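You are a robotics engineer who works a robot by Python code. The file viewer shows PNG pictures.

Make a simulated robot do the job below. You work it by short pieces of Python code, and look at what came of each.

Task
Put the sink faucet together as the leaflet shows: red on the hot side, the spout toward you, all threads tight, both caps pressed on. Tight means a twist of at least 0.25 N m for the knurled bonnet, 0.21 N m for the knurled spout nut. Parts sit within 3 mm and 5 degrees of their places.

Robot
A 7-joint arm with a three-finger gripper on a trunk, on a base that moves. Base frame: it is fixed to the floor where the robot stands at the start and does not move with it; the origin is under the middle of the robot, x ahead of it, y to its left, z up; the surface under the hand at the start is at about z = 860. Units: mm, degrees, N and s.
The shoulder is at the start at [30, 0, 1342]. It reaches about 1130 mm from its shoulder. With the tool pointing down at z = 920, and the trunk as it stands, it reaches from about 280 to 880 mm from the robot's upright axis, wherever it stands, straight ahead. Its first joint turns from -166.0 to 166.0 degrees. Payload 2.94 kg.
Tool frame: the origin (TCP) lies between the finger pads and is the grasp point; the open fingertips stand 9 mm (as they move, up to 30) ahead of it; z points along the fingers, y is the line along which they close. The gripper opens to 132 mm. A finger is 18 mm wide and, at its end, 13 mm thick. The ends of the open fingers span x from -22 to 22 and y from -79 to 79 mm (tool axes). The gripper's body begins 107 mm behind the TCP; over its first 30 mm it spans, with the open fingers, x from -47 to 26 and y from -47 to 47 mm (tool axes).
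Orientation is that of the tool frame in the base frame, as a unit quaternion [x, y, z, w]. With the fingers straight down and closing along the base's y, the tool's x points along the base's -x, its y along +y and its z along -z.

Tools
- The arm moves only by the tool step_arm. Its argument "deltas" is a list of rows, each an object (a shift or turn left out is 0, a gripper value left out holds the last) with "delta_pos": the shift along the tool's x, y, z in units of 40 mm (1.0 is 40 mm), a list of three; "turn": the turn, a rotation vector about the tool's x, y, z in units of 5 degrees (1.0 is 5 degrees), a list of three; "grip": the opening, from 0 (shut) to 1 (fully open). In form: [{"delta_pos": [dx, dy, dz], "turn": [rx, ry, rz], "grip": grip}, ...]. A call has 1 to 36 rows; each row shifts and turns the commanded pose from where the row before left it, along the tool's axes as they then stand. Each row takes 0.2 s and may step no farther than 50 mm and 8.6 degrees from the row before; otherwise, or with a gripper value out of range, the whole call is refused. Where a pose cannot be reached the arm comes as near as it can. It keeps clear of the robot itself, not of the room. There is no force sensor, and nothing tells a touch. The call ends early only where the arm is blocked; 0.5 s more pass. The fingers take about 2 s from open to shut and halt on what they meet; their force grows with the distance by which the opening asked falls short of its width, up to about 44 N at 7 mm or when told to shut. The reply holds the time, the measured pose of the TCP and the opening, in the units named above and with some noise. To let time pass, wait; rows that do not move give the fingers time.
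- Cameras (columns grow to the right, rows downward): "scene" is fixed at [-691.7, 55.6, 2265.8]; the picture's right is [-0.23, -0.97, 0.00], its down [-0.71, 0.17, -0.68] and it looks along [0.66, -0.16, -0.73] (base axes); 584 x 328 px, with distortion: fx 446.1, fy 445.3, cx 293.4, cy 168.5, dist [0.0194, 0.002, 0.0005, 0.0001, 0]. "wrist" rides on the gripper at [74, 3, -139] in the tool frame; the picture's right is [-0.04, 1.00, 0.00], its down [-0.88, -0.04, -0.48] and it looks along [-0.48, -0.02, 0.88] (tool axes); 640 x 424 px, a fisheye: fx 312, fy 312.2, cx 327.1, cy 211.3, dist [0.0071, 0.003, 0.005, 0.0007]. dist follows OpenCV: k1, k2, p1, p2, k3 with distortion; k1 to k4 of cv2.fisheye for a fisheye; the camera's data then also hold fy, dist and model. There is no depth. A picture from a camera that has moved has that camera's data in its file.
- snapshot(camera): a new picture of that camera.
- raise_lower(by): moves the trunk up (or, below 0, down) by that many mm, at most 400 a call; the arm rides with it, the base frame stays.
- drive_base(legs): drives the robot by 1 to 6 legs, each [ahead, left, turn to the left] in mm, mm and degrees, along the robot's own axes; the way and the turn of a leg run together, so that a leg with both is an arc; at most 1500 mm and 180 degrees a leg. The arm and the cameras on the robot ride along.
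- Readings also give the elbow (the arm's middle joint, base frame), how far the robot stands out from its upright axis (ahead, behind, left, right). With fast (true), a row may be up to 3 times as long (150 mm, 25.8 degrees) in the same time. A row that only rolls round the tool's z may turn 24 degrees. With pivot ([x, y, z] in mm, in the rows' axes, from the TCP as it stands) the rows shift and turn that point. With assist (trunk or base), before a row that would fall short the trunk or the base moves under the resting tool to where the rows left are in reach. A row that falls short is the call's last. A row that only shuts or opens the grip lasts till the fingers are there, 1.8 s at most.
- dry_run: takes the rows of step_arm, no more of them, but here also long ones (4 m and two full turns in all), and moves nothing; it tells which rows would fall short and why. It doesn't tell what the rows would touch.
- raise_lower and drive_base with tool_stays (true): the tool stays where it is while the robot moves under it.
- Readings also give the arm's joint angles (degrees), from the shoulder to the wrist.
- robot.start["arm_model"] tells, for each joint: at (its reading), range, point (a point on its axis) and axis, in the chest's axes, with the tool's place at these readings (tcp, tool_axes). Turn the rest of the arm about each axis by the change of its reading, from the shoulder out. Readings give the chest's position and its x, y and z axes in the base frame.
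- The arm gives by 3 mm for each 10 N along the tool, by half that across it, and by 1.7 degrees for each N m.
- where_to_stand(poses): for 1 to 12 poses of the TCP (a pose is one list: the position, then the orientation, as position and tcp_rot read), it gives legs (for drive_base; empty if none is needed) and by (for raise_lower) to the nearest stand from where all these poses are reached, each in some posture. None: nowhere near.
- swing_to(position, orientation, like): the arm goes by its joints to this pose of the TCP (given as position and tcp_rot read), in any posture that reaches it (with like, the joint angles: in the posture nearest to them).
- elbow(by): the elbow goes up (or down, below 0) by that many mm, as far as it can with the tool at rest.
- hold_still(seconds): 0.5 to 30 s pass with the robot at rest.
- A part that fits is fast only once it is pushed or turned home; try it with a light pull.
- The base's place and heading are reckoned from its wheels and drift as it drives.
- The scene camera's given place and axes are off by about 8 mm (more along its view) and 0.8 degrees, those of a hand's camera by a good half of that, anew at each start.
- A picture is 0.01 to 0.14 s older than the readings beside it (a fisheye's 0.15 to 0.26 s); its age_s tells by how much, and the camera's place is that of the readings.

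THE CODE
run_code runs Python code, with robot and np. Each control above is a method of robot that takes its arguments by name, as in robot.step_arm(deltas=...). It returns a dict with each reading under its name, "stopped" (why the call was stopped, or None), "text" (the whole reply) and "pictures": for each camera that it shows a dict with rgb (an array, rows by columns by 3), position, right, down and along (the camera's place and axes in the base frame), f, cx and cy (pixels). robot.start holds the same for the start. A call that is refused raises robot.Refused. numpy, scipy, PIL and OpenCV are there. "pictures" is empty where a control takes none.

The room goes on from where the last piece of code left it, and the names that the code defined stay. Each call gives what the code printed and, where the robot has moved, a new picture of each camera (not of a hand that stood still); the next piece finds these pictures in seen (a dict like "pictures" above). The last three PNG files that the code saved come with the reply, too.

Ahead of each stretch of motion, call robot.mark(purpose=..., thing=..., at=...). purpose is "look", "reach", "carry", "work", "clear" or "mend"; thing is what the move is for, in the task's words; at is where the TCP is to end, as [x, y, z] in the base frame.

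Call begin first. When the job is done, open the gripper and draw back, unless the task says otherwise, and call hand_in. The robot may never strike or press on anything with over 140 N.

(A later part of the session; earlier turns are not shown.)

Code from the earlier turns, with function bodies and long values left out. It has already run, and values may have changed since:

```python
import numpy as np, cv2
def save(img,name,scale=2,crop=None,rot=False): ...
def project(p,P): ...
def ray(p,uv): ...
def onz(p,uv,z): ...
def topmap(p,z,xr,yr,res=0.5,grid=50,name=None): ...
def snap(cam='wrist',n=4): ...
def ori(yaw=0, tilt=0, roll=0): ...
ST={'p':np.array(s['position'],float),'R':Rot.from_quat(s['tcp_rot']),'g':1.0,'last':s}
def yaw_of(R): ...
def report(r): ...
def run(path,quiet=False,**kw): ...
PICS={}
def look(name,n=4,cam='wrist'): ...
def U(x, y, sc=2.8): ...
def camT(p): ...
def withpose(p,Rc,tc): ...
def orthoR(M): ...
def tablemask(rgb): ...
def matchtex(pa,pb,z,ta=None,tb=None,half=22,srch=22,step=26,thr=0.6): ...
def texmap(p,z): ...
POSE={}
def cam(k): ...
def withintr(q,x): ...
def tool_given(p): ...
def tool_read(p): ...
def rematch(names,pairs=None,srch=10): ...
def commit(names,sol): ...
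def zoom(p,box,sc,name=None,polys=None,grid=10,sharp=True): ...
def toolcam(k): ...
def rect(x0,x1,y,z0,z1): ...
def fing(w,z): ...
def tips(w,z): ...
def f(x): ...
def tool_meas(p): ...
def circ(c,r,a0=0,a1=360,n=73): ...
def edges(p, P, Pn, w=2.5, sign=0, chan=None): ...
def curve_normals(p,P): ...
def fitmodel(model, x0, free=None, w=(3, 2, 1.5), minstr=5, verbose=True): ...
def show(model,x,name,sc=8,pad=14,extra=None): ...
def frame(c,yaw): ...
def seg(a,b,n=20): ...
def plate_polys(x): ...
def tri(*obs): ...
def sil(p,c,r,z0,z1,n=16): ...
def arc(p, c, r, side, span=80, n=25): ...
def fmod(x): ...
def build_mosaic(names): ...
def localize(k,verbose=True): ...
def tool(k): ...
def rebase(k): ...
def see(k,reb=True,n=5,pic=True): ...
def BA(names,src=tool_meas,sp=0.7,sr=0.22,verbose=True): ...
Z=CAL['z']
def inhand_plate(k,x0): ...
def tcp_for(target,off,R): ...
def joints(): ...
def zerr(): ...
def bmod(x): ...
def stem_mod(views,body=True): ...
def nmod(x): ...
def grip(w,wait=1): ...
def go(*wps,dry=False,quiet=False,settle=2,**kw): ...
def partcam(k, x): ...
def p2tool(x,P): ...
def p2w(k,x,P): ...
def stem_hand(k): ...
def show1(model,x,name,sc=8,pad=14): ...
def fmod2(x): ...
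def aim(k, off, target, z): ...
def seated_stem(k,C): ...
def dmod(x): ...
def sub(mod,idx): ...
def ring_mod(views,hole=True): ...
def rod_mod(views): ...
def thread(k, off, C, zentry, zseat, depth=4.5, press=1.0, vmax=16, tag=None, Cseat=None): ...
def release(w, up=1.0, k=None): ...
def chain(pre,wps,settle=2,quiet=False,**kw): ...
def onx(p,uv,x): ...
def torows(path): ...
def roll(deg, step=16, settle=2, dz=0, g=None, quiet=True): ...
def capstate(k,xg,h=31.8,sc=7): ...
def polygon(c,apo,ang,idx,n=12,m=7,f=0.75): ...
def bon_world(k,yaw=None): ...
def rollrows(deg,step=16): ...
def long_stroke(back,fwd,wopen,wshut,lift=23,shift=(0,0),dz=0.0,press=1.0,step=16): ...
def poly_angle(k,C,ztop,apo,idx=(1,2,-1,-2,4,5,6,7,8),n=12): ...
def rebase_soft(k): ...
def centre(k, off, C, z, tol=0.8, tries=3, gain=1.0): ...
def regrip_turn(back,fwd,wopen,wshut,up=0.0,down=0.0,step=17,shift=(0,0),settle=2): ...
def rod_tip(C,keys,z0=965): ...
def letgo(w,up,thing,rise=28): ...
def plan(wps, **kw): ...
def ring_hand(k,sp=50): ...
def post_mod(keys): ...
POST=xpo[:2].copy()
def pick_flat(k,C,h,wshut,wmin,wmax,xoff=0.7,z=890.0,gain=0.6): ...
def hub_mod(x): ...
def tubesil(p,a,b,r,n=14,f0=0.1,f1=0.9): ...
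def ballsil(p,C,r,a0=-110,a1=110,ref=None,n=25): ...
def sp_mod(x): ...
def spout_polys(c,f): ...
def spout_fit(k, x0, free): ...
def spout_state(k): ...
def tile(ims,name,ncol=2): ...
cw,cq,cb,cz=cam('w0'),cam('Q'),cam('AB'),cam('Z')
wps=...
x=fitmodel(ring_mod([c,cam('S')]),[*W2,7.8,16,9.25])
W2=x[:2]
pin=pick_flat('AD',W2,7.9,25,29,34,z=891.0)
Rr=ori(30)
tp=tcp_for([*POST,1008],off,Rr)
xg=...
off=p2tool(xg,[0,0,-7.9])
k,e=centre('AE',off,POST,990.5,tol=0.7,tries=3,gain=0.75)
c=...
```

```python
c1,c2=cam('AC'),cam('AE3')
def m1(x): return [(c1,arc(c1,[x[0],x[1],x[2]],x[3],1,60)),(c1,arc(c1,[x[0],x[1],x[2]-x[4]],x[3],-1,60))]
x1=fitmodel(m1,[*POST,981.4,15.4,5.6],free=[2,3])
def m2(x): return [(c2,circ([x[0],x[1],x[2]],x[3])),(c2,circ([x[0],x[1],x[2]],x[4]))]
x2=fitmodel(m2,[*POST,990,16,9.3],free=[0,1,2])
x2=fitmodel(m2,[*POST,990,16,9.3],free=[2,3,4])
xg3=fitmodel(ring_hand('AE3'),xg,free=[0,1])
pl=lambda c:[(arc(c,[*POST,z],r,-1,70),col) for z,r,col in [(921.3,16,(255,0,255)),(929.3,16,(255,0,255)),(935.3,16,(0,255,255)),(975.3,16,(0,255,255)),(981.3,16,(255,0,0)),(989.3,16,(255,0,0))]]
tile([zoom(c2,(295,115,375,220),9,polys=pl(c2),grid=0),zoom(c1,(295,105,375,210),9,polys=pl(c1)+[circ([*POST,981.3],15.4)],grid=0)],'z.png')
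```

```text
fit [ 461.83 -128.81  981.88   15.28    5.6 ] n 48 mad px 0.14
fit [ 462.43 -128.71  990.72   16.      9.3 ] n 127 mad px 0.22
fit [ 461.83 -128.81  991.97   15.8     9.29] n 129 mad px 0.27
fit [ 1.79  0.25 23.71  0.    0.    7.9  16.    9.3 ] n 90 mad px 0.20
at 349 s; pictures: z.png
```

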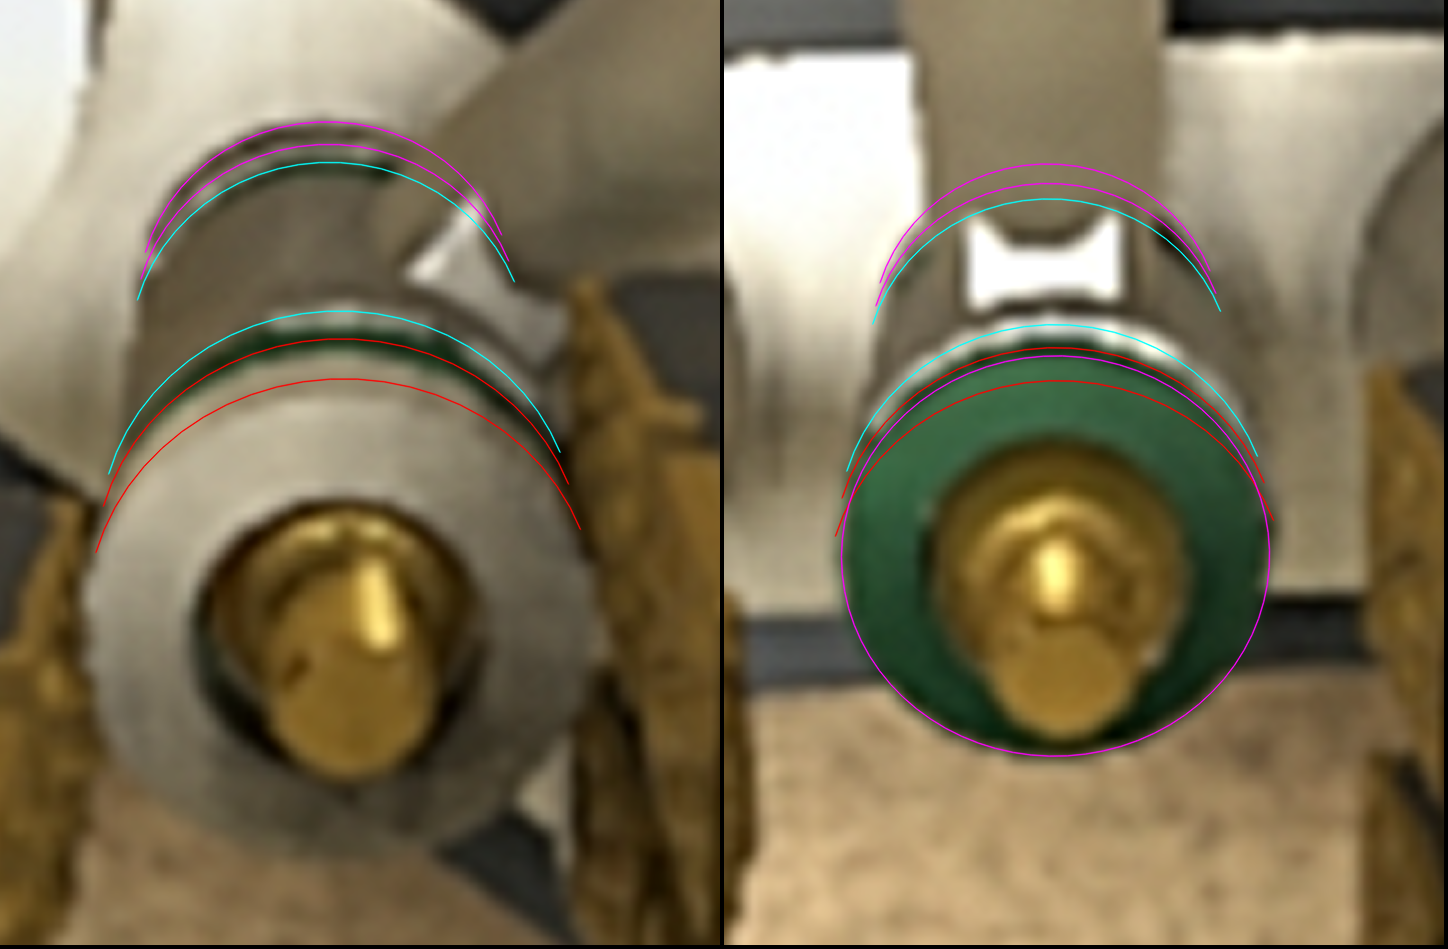

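```python
letgo(41,0.3,'washer',rise=28)
see('AF',pic=False,reb=False,n=3)
vis=[]
for k in PICS:
    if k in POSE:
        c=cam(k);u=project(c,np.array([295.6,-445,980.]))
        if 8<u[0]<632 and 8<u[1]<370 and np.hypot(u[0]-327,u[1]-211)<355: vis.append((k,u.round(0),c['position'].round(0)))
for v in vis: print(v)
```

```text
AF n 879 sd [0.04 0.03 0.02] tcp [ 463.29 -128.59 1041.03] yaw 29.94 tilt [-0.02 -0.05] | -cmd [ 0.66 -1.3  -0.61] [-0.07 -0.16  0.03] | -read [-0.3  0.7  1.1]
('w0', array([270.,  57.]), array([ 301., -376., 1375.]))
('Ng', array([ 40., 355.]), array([ 429.,  -22., 1110.]))
('P', array([ 91., 315.]), array([ 412., -115., 1161.]))
('P2', array([ 86., 313.]), array([ 416., -119., 1157.]))
('P2+', array([ 87., 316.]), array([ 414., -117., 1155.]))
('P3a', array([ 83., 319.]), array([ 415., -117., 1149.]))
('P3b', array([ 71., 340.]), array([ 414., -118., 1119.]))
('Pc', array([ 67., 346.]), array([ 415., -117., 1111.]))
at 351 s; pictures: scene, wrist
```

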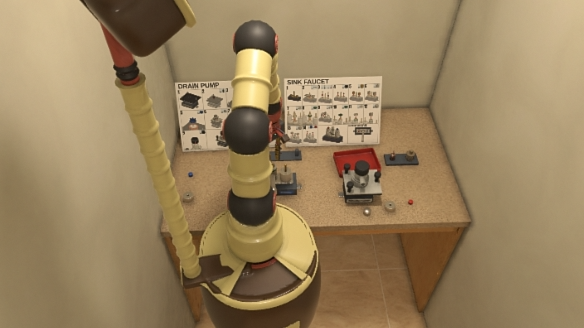

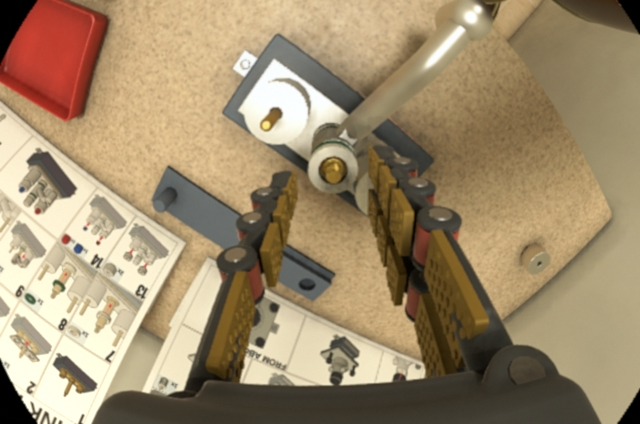

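```python
cp=cam('P')
u=np.array([np.cos(np.radians(-10.6)),np.sin(np.radians(-10.6)),0]);v=np.array([-u[1],u[0],0])
def pipe(x):
    E=np.array(x[:3]);a=np.radians(np.linspace(0,360,37))
    return [E+x[3]*(np.outer(np.cos(a),v)+np.outer(np.sin(a),[0,0,1]))+s*u for s in (0,25)]
xp=[295.6,-445,980,9.5]
NUT=np.array([252.6,-458.5])
nut=lambda c:[circ([*NUT,Z],13.5),circ([*NUT,Z+14],13.5),circ([*NUT,Z+21],10)]
tile([zoom(cp,(0,215,160,400),5.5,polys=pipe(xp)+nut(cp)),zoom(cam('Z'),(0,70,130,240),5.5,polys=pipe(xp)+nut(cp)),zoom(cw,(230,10,330,130),7,polys=pipe(xp)+nut(cp)),zoom(cam('P3b'),(0,240,150,410),5.5,polys=pipe(xp)+nut(cp))],'z.png')
```

```text
at 351 s; pictures: z.png
```

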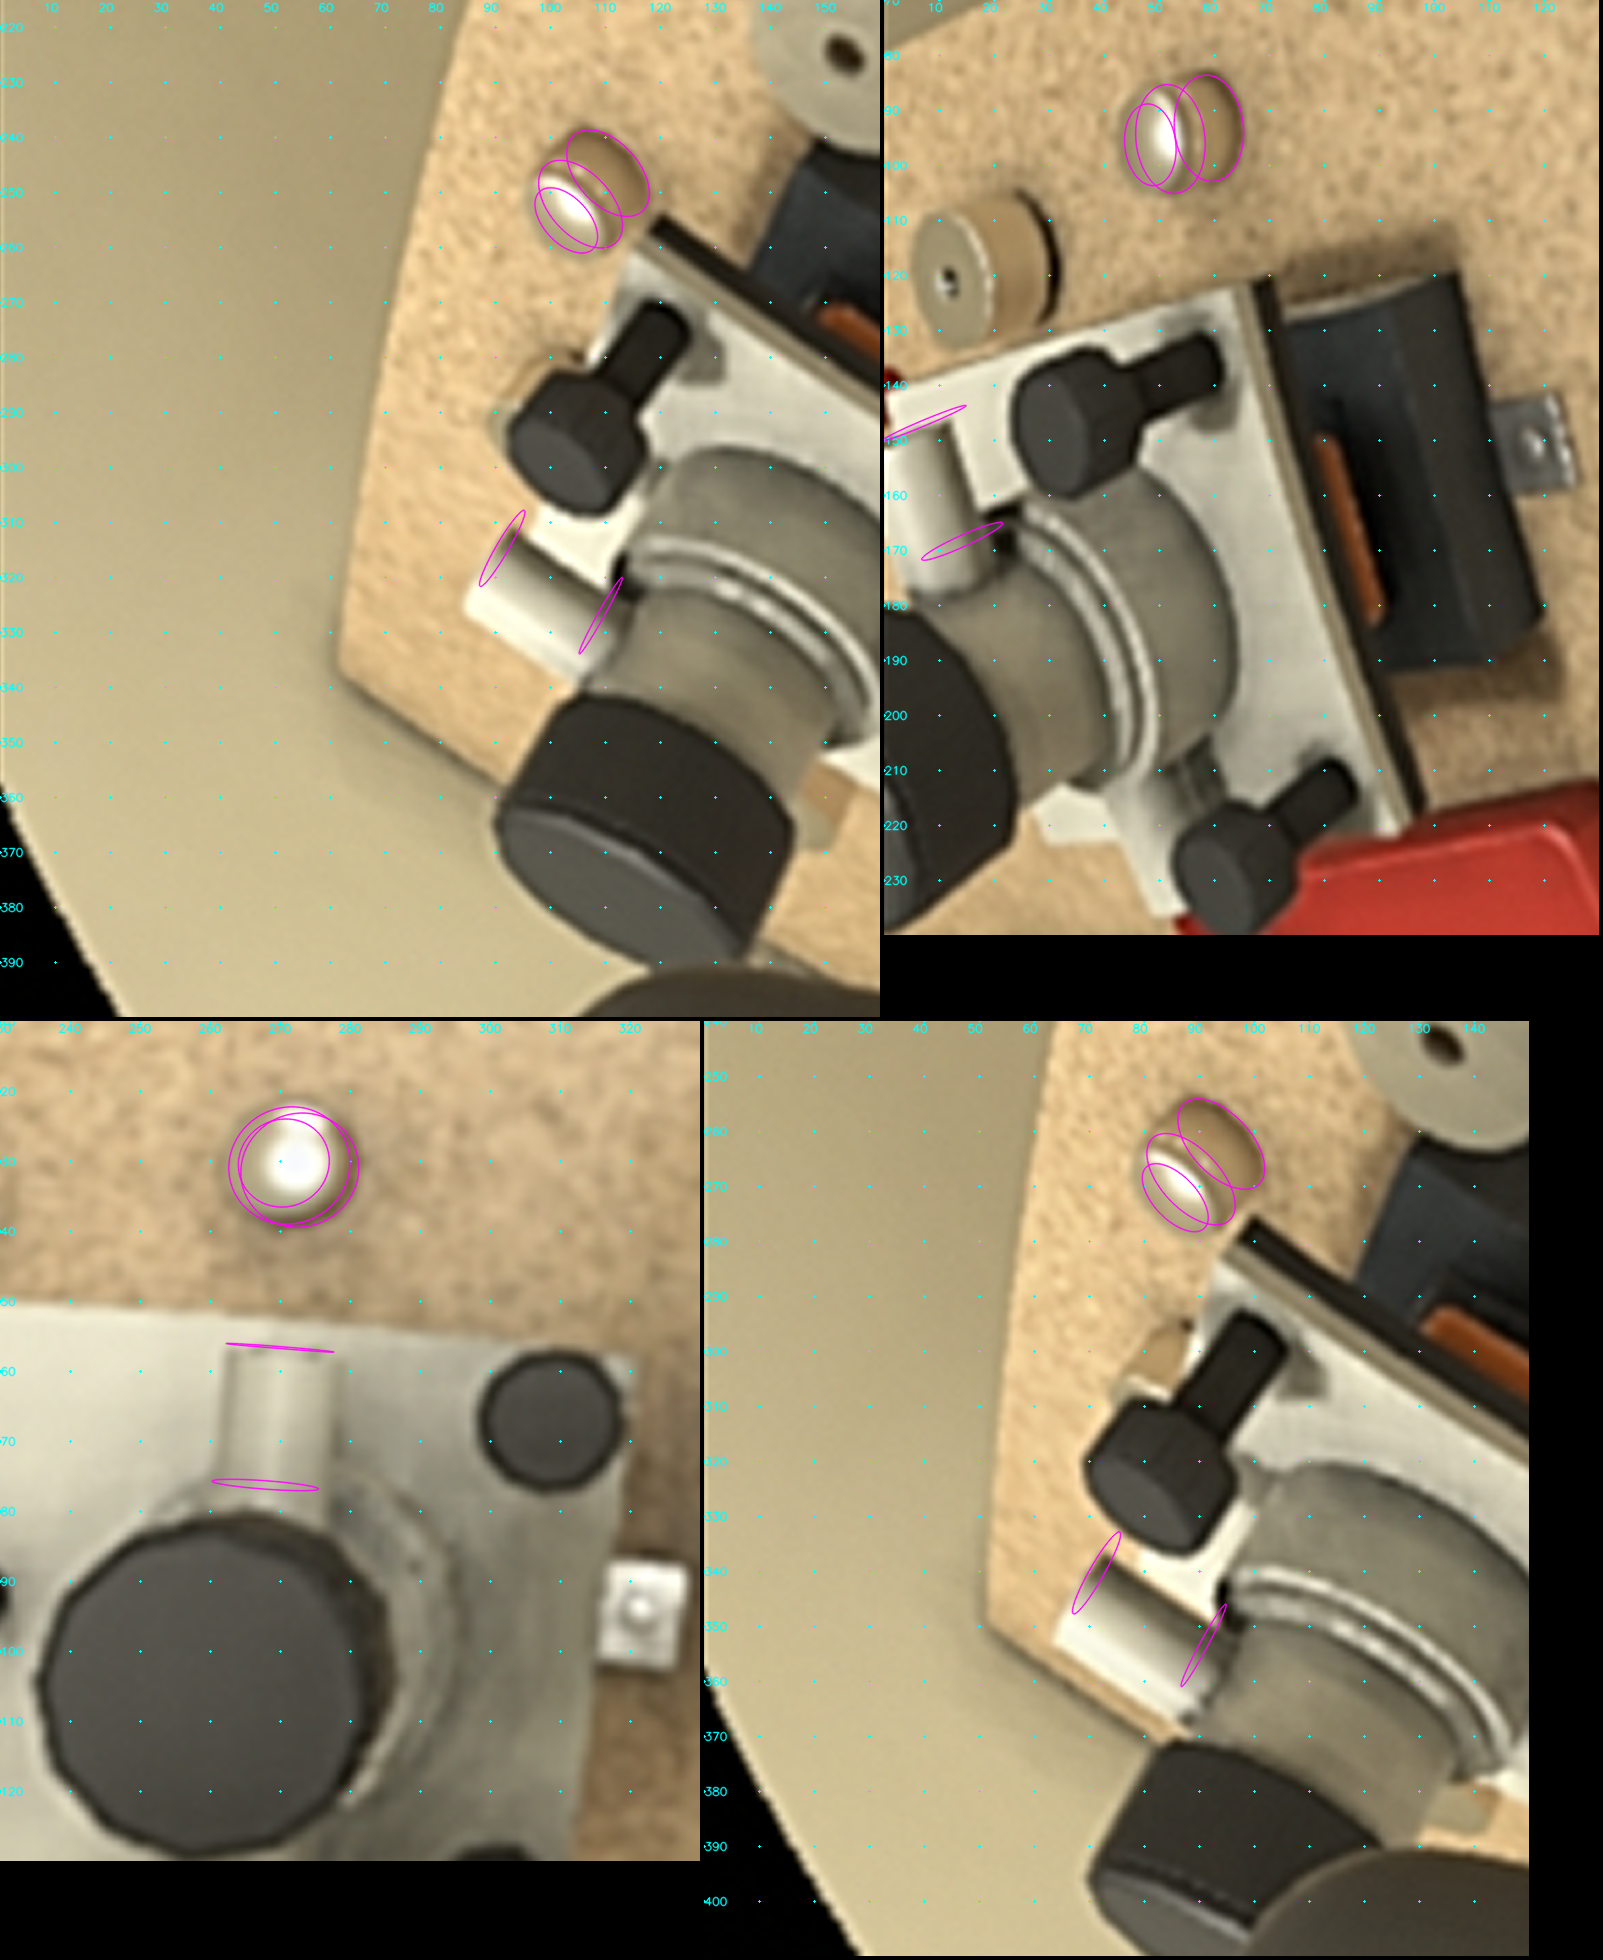

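```python
print('pipe end',tri((cw,(269.7,56.8)),(cp,(89.3,317.8)),(cam('P3b'),(68.7,344.8))))
print('knob top',tri((cw,(259,105.7)),(cp,(113,375.5))))
kt=tri((cw,(259,105.7)),(cp,(113,375.5)))[0]
print(np.linalg.norm(onz(cw,np.array([235.3,105.7]),kt[2])-kt))
views=[cq,cb,cz,cp,cw,cam('AC'),cam('AB3b')]
def nutm(x):
    c=x[:2];r,h1,r2,h2=x[2:6];o=[]
    for cc in views:
        o+=[(cc,arc(cc,[*c,Z],r,-1,80)),(cc,arc(cc,[*c,Z+h2],r2,1,60))]
    return o
xn=fitmodel(nutm,[*NUT,13.7,14,11.5,20],free=[0,1,2,4,5],minstr=3)
show(nutm,xn,'z.png',sc=10,pad=6)
tile([zoom(cp,(60,290,160,400),8,polys=pipe([296.3,-445,985.5,9.7])+[circ(kt,29.5),circ(kt-[0,0,28],29.5)]),zoom(cw,(225,45,300,135),9,polys=pipe([296.3,-445,985.5,9.7])+[circ(kt,29.5)])],'z2.png')
```

```text
pipe end (array([ 296.0892, -444.2632,  986.0011]), [array([0. , 0.1]), array([-0.3,  0.4]), array([ 0.2, -0.5])])
knob top (array([ 349.7619, -453.125 , 1030.5728]), [array([ 0. , -0.1]), array([0.1, 0.1])])
27.50209601983501
fit [ 251.78 -459.6    15.01   14.     13.59   19.9 ] n 319 mad px 0.13
at 351 s; pictures: z.png, z2.png
```

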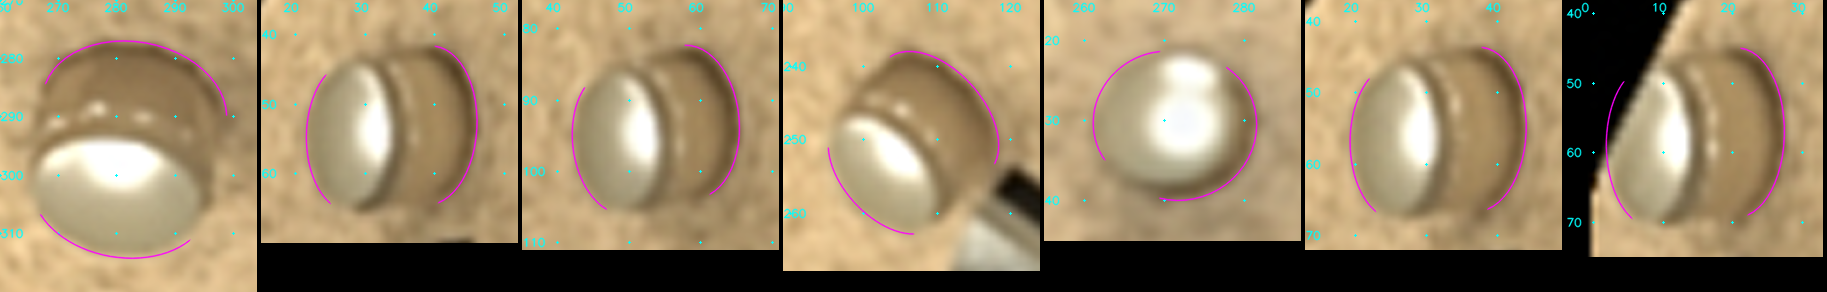

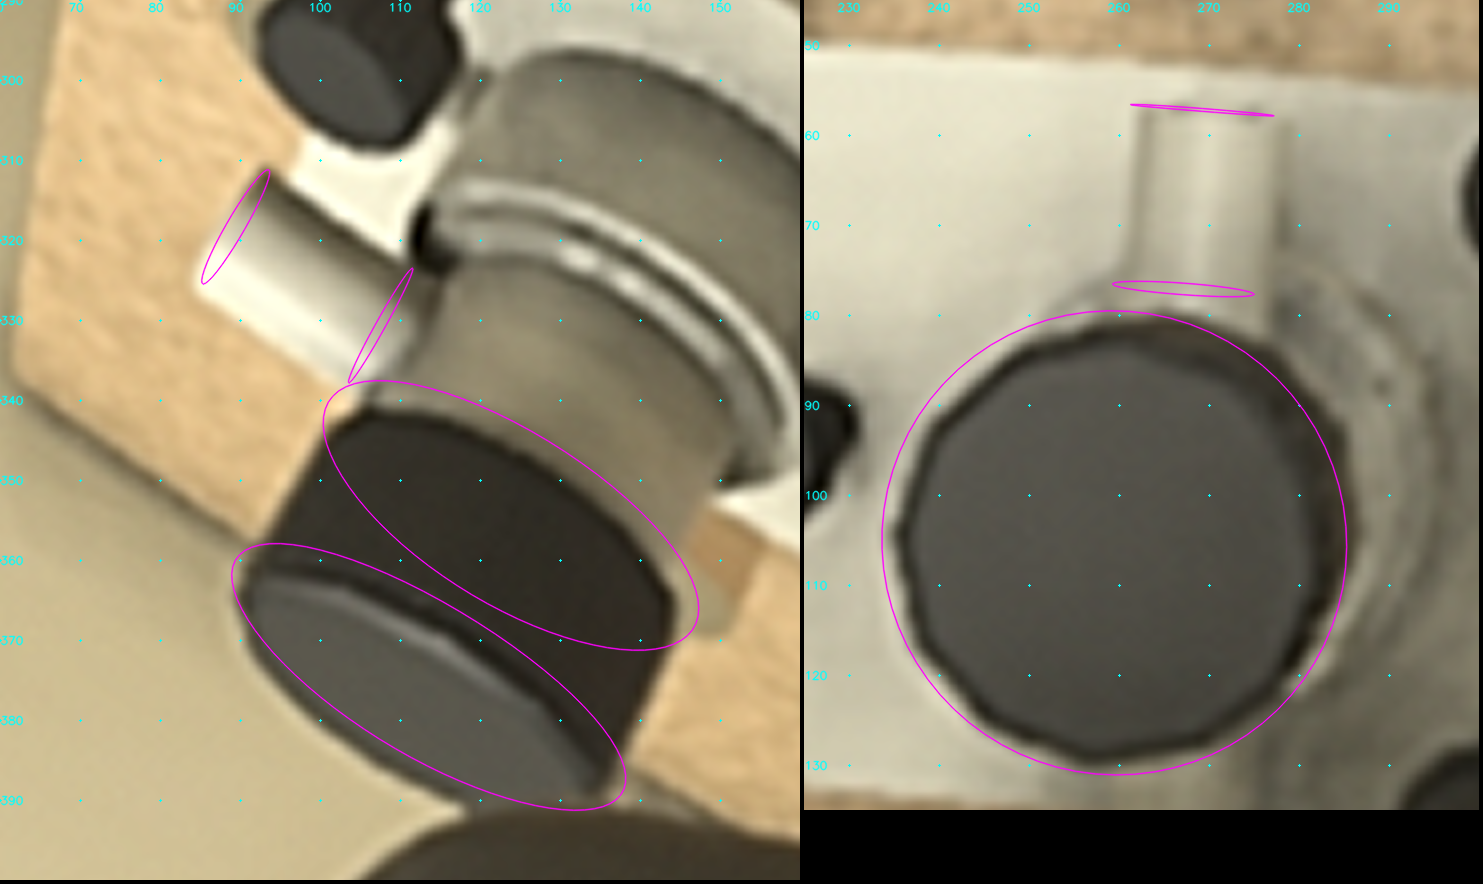

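```python
NUT=xn[:2].copy()
Rn=ori(-10.7)
tpn=tcp_for([*NUT,Z],[1.2,0.1,0],Rn);tpn[2]=921
robot.mark(purpose='reach',thing='spout nut',at=[*tpn[:2],895.5])
wps=[([445,-165,1064],None),([290,-340,1068],ori(0),45),([238,-452,1030],Rn),([tpn[0]-5,tpn[1]+1,960],Rn),(tpn+[-1,0,0],Rn)]
go(*wps)
c=see('AG')
views=[c,cq,cb,cz,cp,cw]
xn=fitmodel(nutm,xn,free=[0,1,2,4,5],minstr=3)
tile([zoom(c,(290,130,380,220),10,grid=0),zoom(c,(290,130,380,220),10,grid=0,polys=[circ([*xn[:2],Z],xn[2]),circ([*xn[:2],Z+xn[5]],xn[4])])],'z.png')
```

```text
t 354.4 pos [253.4, -462.3, 920.4] err [ 1.5 -2.4 -0.6] rot err [ 0.23 -0.02  0.03] yaw -10.7 w 44.9 stopped None
AG n 701 sd [0.02 0.03 0.02] tcp [ 252.91 -460.22  919.2 ] yaw -10.69 tilt [ 0.22 -0.02] | -cmd [ 0.97 -0.3  -1.8 ] [ 0.22 -0.02  0.01] | -read [-0.5  2.1 -1.2]
fit [ 251.72 -459.27   14.74   14.     13.37   20.29] n 278 mad px 0.18
at 354 s; pictures: scene, wrist, w.png, z.png
```

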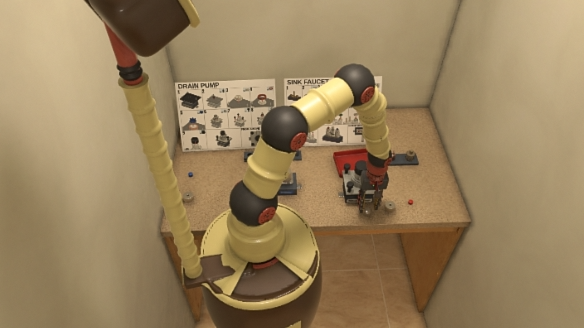

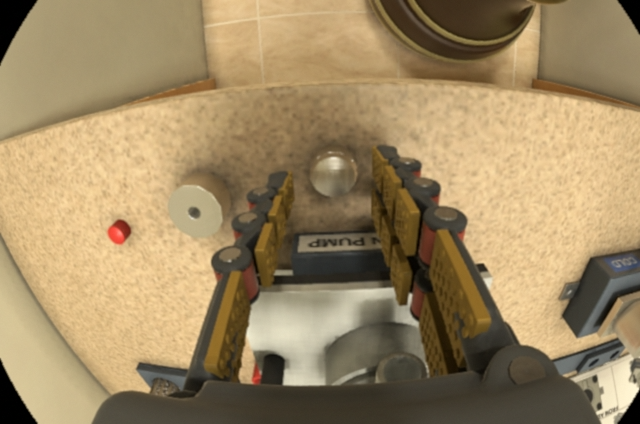

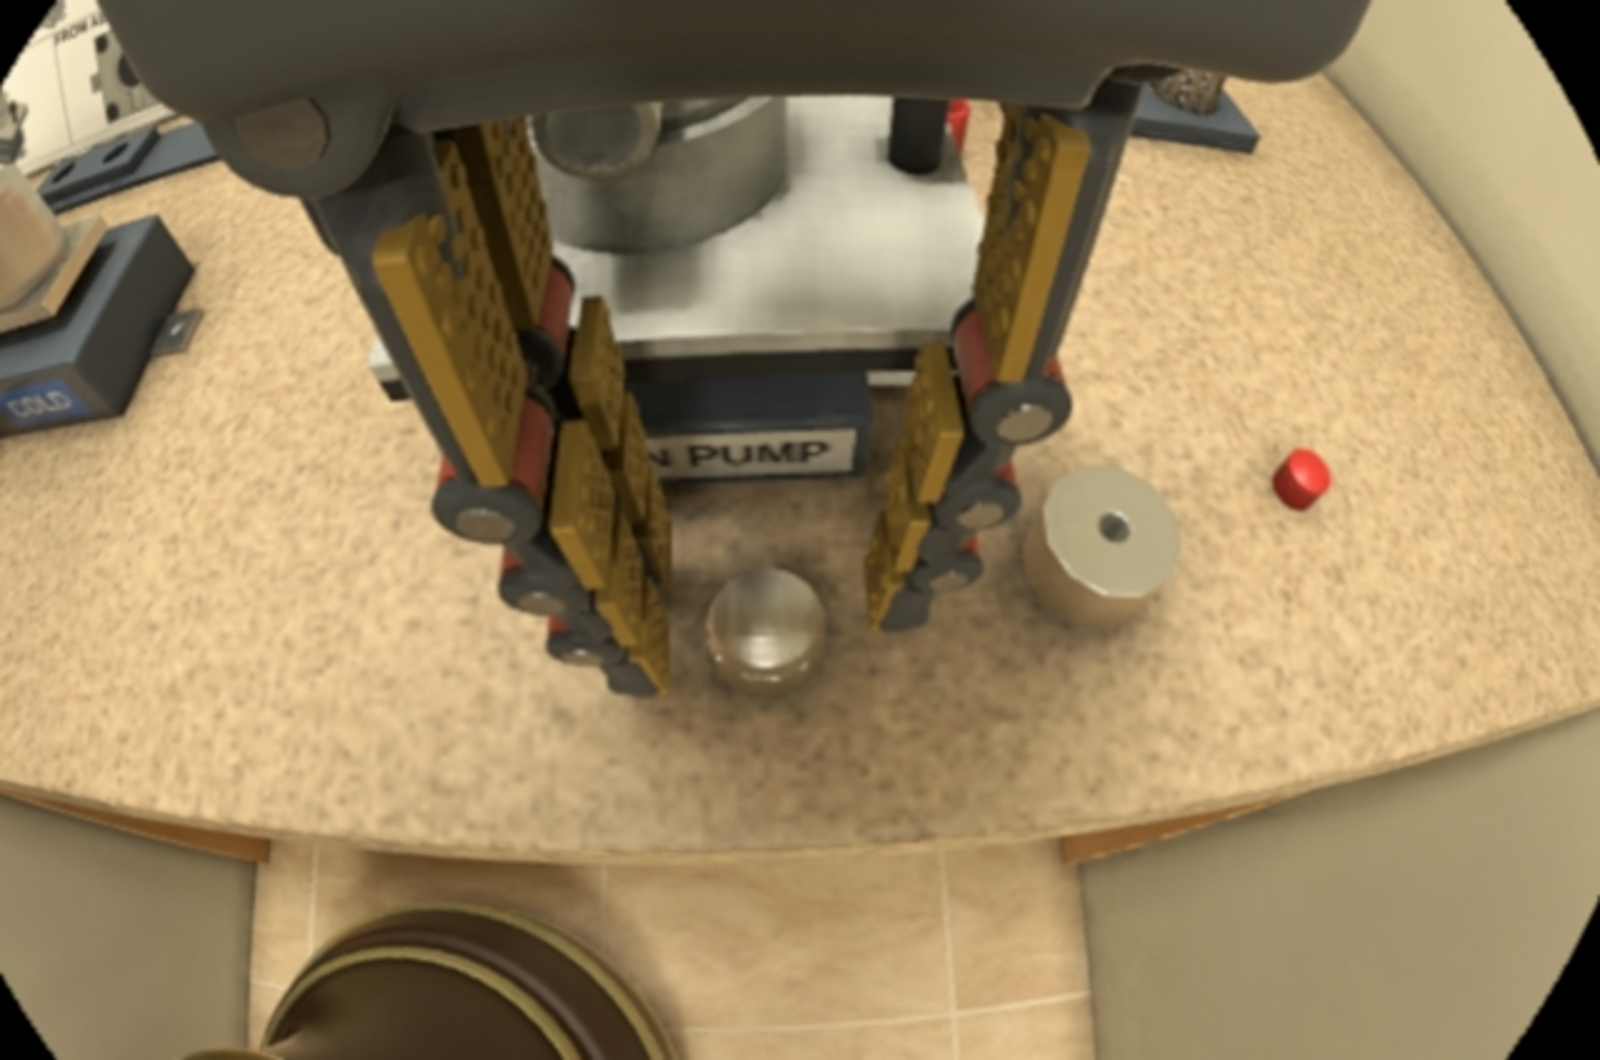

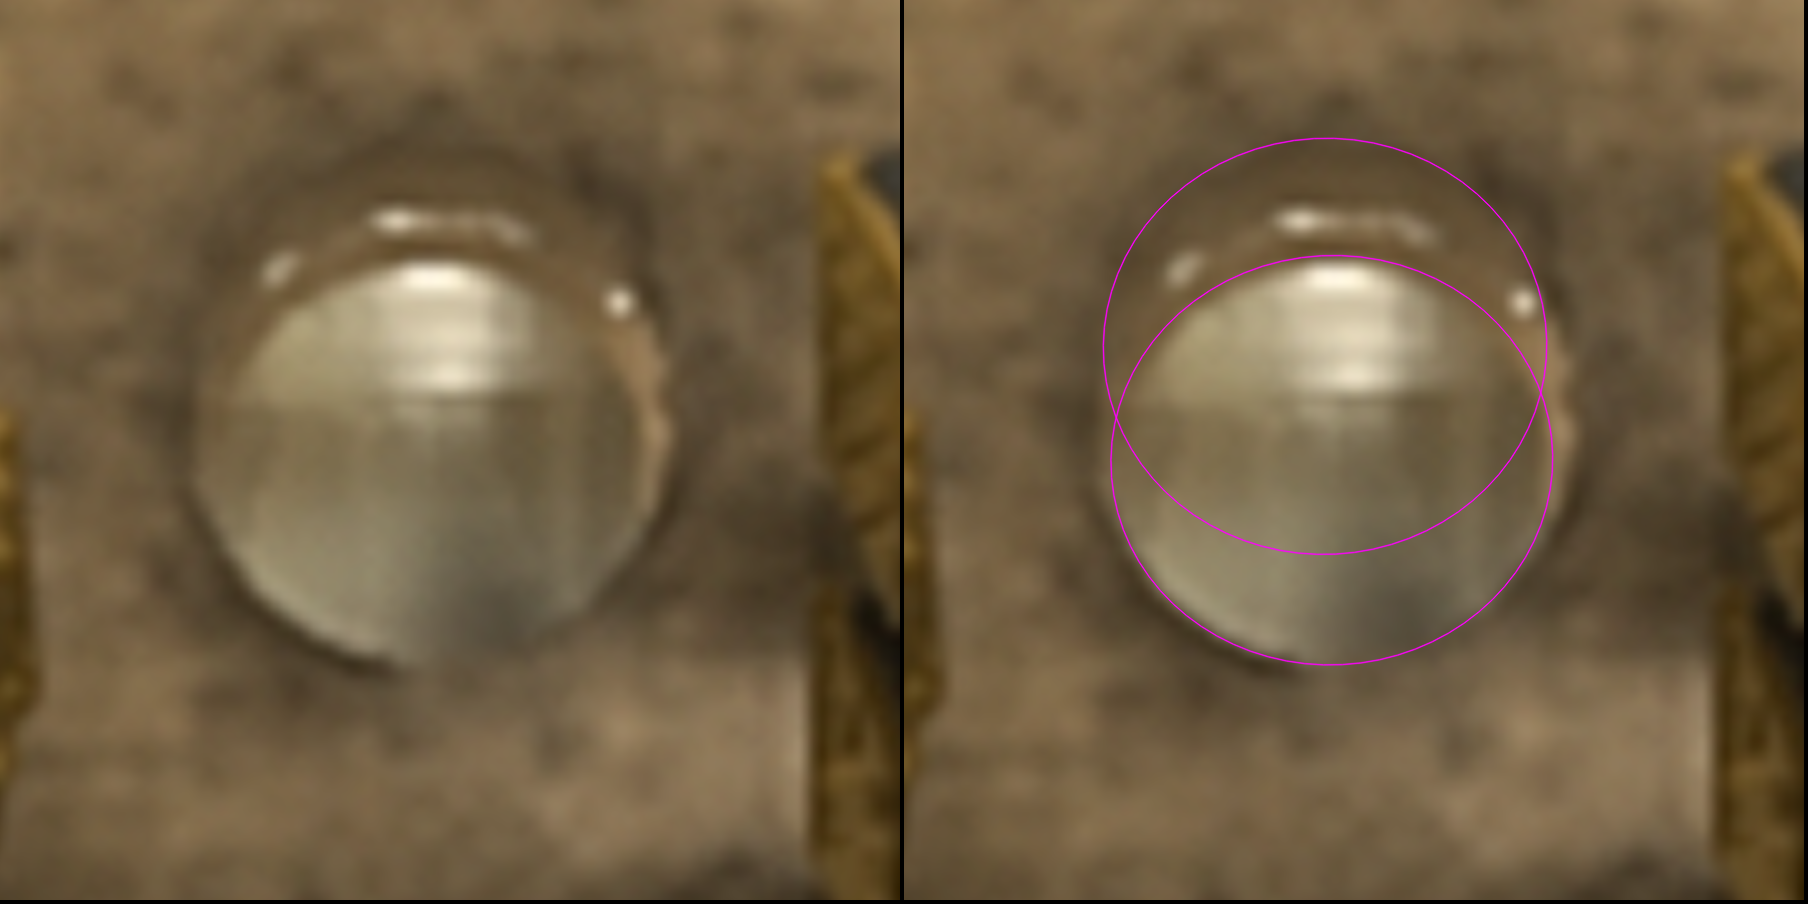

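```python
print(project(c,np.array([296.1,-444.3,986.])),tri((cw,(269.7,56.8)),(cp,(89.3,317.8)),(c,(401,373))))
NUT=xn[:2].copy()
pin=pick_flat('AG',NUT,20.3,20,25,32,xoff=1.4,z=895.0)
c=cam('AG2');zoom(c,(290,140,380,235),10,'z.png',grid=0,polys=[circ([*NUT,Z],14.5),circ([*NUT,Z+20.3],13.37)]);
```

```text
[397.6936 369.0453] (array([ 296.4734, -443.4454,  986.9706]), [array([0.6, 0.4]), array([-0.4,  0.7]), array([-0.8, -2. ])])
pick off by [-0.14 -0.39]
t 357.3 pos [253.9, -460.3, 895.3] err [ 0.9 -0.3  0.3] rot err [0.01 0.   0.02] yaw -10.7 w 29.3 stopped None
AG2 n 656 sd [0.02 0.03 0.02] tcp [ 253.84 -459.57  896.3 ] yaw -10.68 tilt [ 0.19 -0.02] | -cmd [0.85 0.42 1.3 ] [-0.02  0.    0.01] | -read [-0.1  0.7  1. ]
in hand [ 2.14 -0.15 15.74]
at 357 s; pictures: scene, wrist, z.png
```

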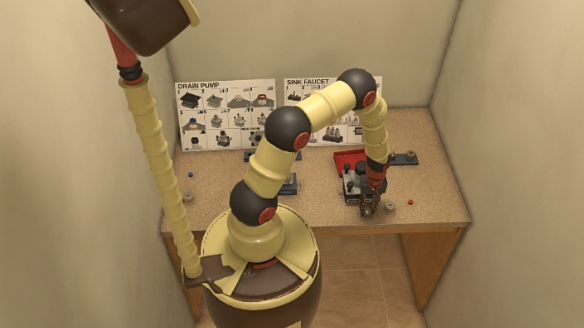

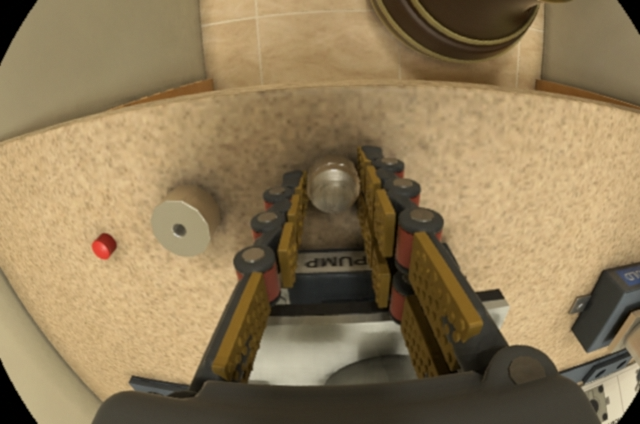

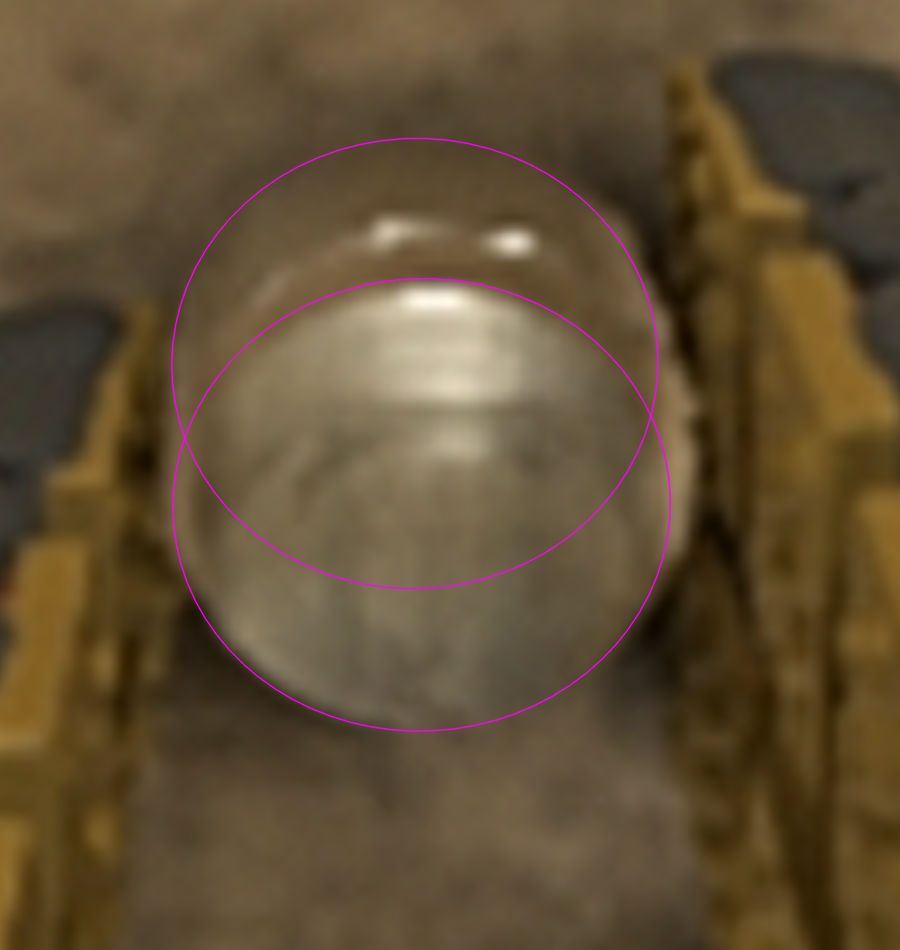

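```python
offn=np.array([2.1,0.15,36.0])
Rr=ori(145)
tp=tcp_for([*POST,1026],offn,Rr);print(tp)
robot.mark(purpose='carry',thing='spout nut',at=[*tp[:2],1032.0])
wps=[(ST['p']+[-8,1.5,60],None),([243,-445,1040],ori(5)),([300,-330,1085],ori(60)),([440,-170,1078],ori(130)),(tp,Rr)]
path=plan(wps);print(len(path));go(*wps,dry=True)
go(*wps)
c=see('AH');joints()
zoom(c,(285,120,385,240),8,'z.png',grid=0,polys=[circ([*POST,1001],5.3),circ([*POST,990],16),circ([*POST,990],9.3)]);
```

```text
[ 460.1955 -127.4827 1062.    ]
24
26 every row is in reach
t 363.0 pos [464.1, -130.0, 1062.7] err [ 3.9 -2.5  0.7] rot err [-0.14 -0.07 -0.02] yaw 145.0 w 29.3 stopped None
AH n 1192 sd [0.04 0.03 0.01] tcp [ 460.71 -127.9  1062.36] yaw 144.80 tilt [-0.19 -0.13] | -cmd [ 0.52 -0.42  0.36] [-0.19 -0.13 -0.2 ] | -read [-3.4  2.1 -0.3]
   j [16.6, 6.8, 41.8, 104.3, -0.3, 26.7, -161.1] chest [5.1, 1.1, 1342.3] [0.0039, -0.0001, 1.0]
at 363 s; pictures: scene, wrist, w.png, z.png
```

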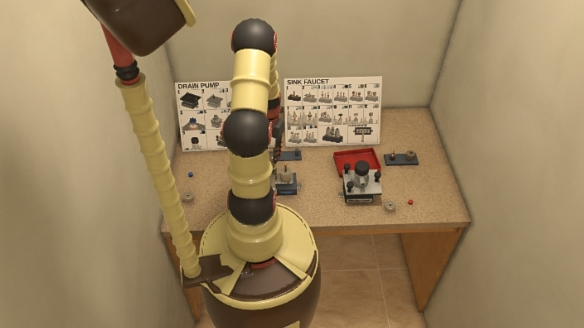

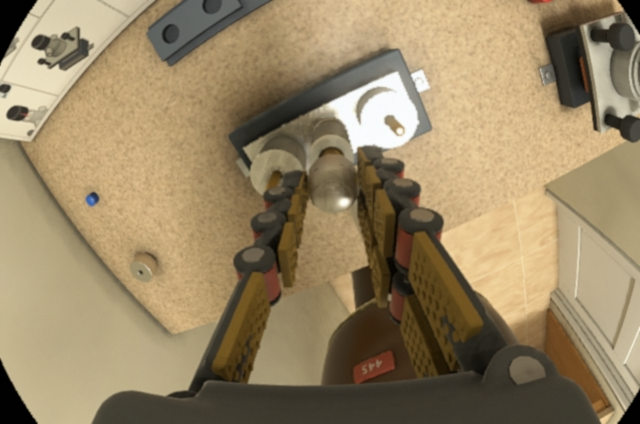

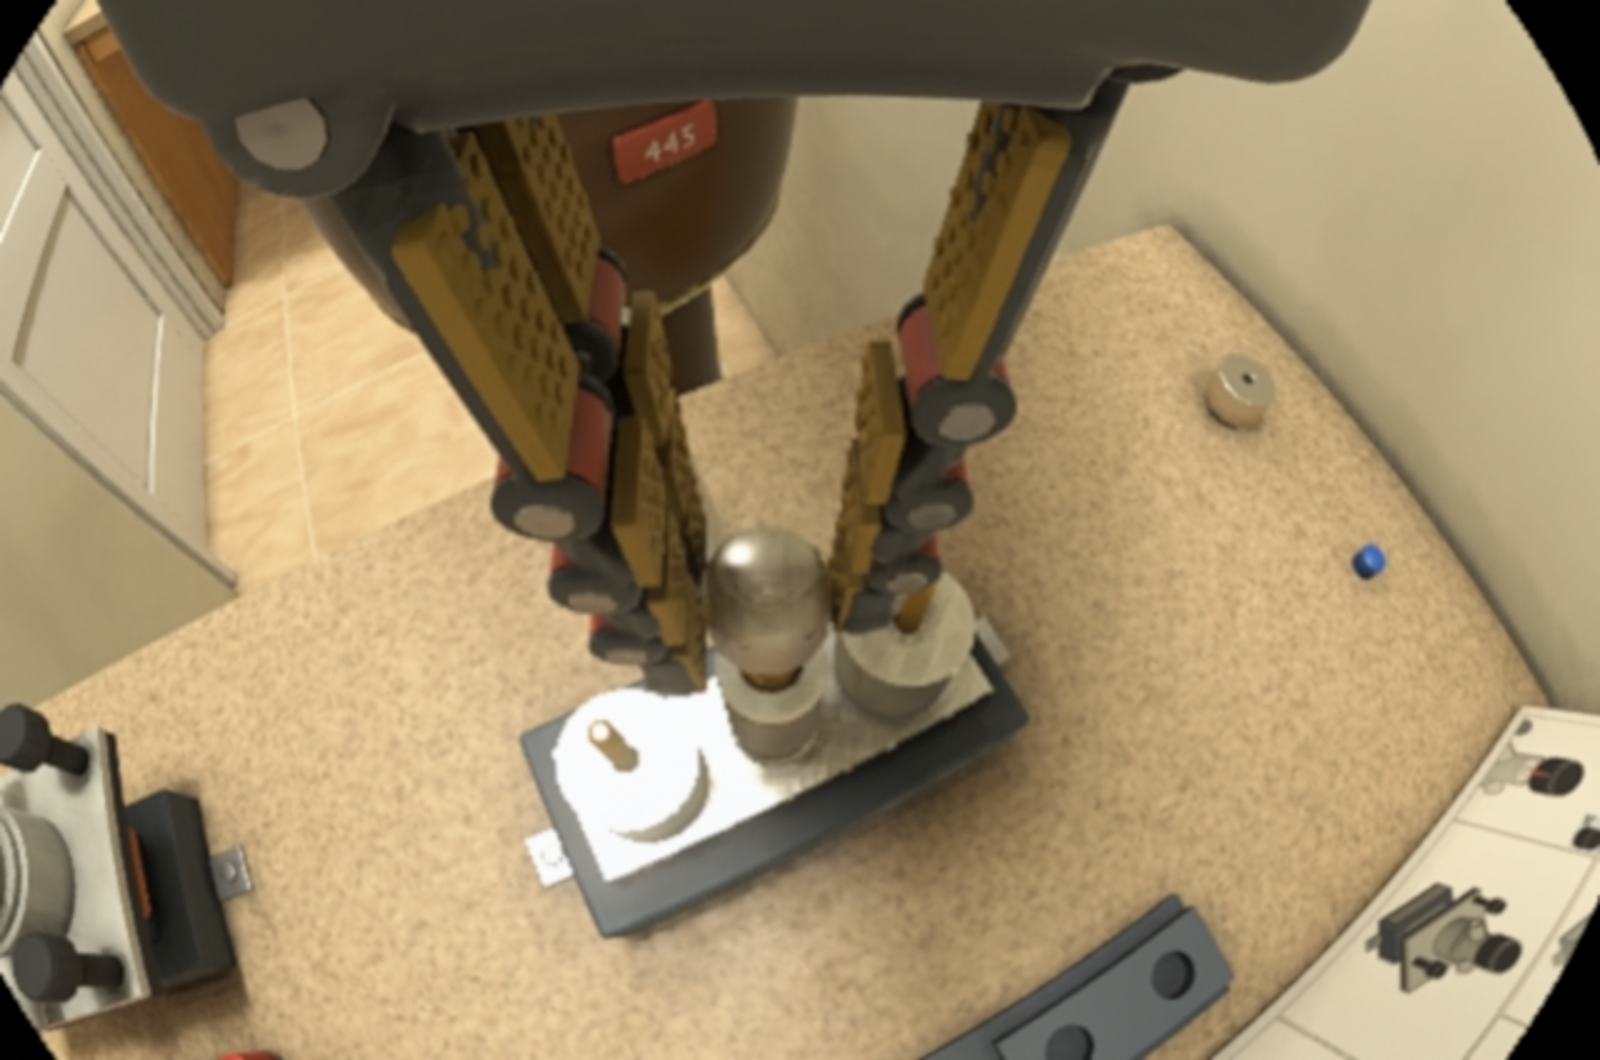

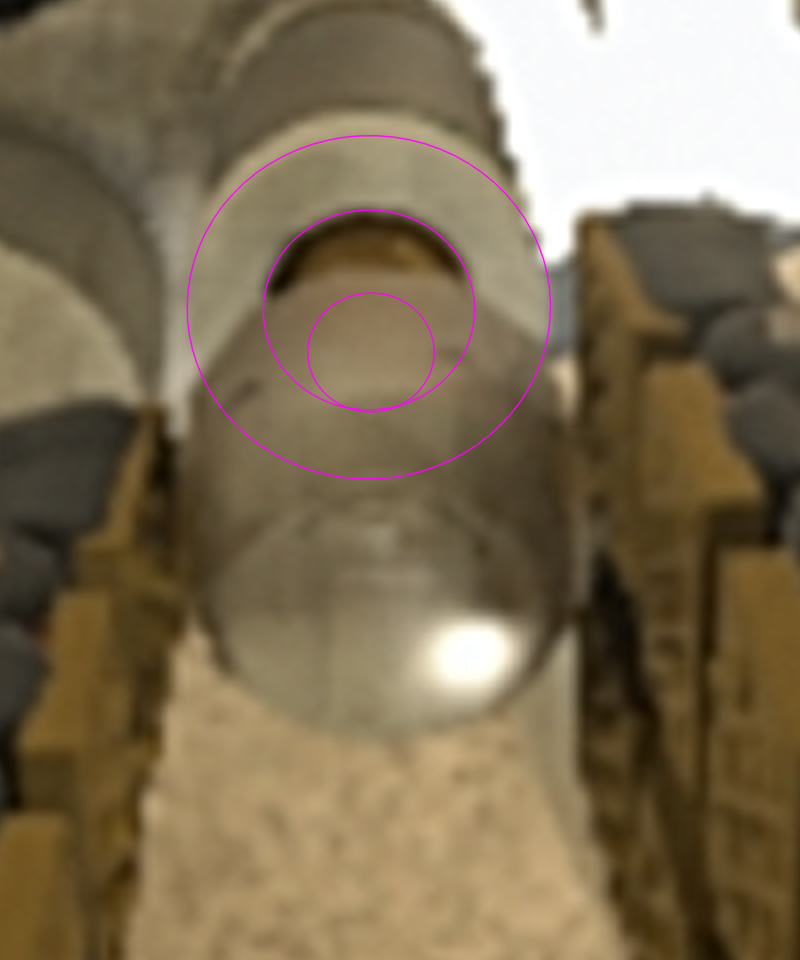

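```python
go((aim('AH',offn,POST,1004.5+offn[2]),None),quiet=True,vmax=14)
see('AI',pic=False,reb=False,n=3)
k,e=centre('AI',offn,POST,1003.3,tol=0.6,tries=2,gain=0.65)
if e<0.7:
    go((aim(k,offn,POST,995.5+offn[2]),None),quiet=True,vmax=6)
    c=see('AJ',pic=False,reb=False,n=4);aim('AJ',offn,POST,0)
    tile([zoom(cam(k),(285,125,385,235),8,grid=0),zoom(c,(285,125,385,235),8,grid=0)],'z.png')
```

```text
off by [ 0.59 -0.54] point z 1026.4
AI n 1195 sd [0.03 0.02 0.01] tcp [ 460.1  -127.98 1039.69] yaw 144.78 tilt [-0.19 -0.06] | -cmd [-0.01 -0.63 -0.81] [ 0.    0.07 -0.02] | -read [-2.3  0.8 -0.7]
off by [-0.06 -0.63] point z 1003.7
AI+ n 1199 sd [0.03 0.02 0.01] tcp [ 459.99 -127.92 1040.26] yaw 144.78 tilt [-0.21 -0.12] | -cmd [-0.17 -0.97  0.15] [-0.02  0.01 -0.02] | -read [-3.5  1.1  1.4]
left 0.59
off by [-0.14 -0.57] point z 1004.3
AJ n 1194 sd [0.03 0.02 0.01] tcp [ 460.31 -127.27 1031.56] yaw 144.77 tilt [-0.22 -0.12] | -cmd [ 0.02 -0.89  0.21] [-0.03  0.01 -0.03] | -read [-3.2  0.2  0.1]
off by [0.18 0.06] point z 995.6
at 366 s; pictures: scene, wrist, z.png
```

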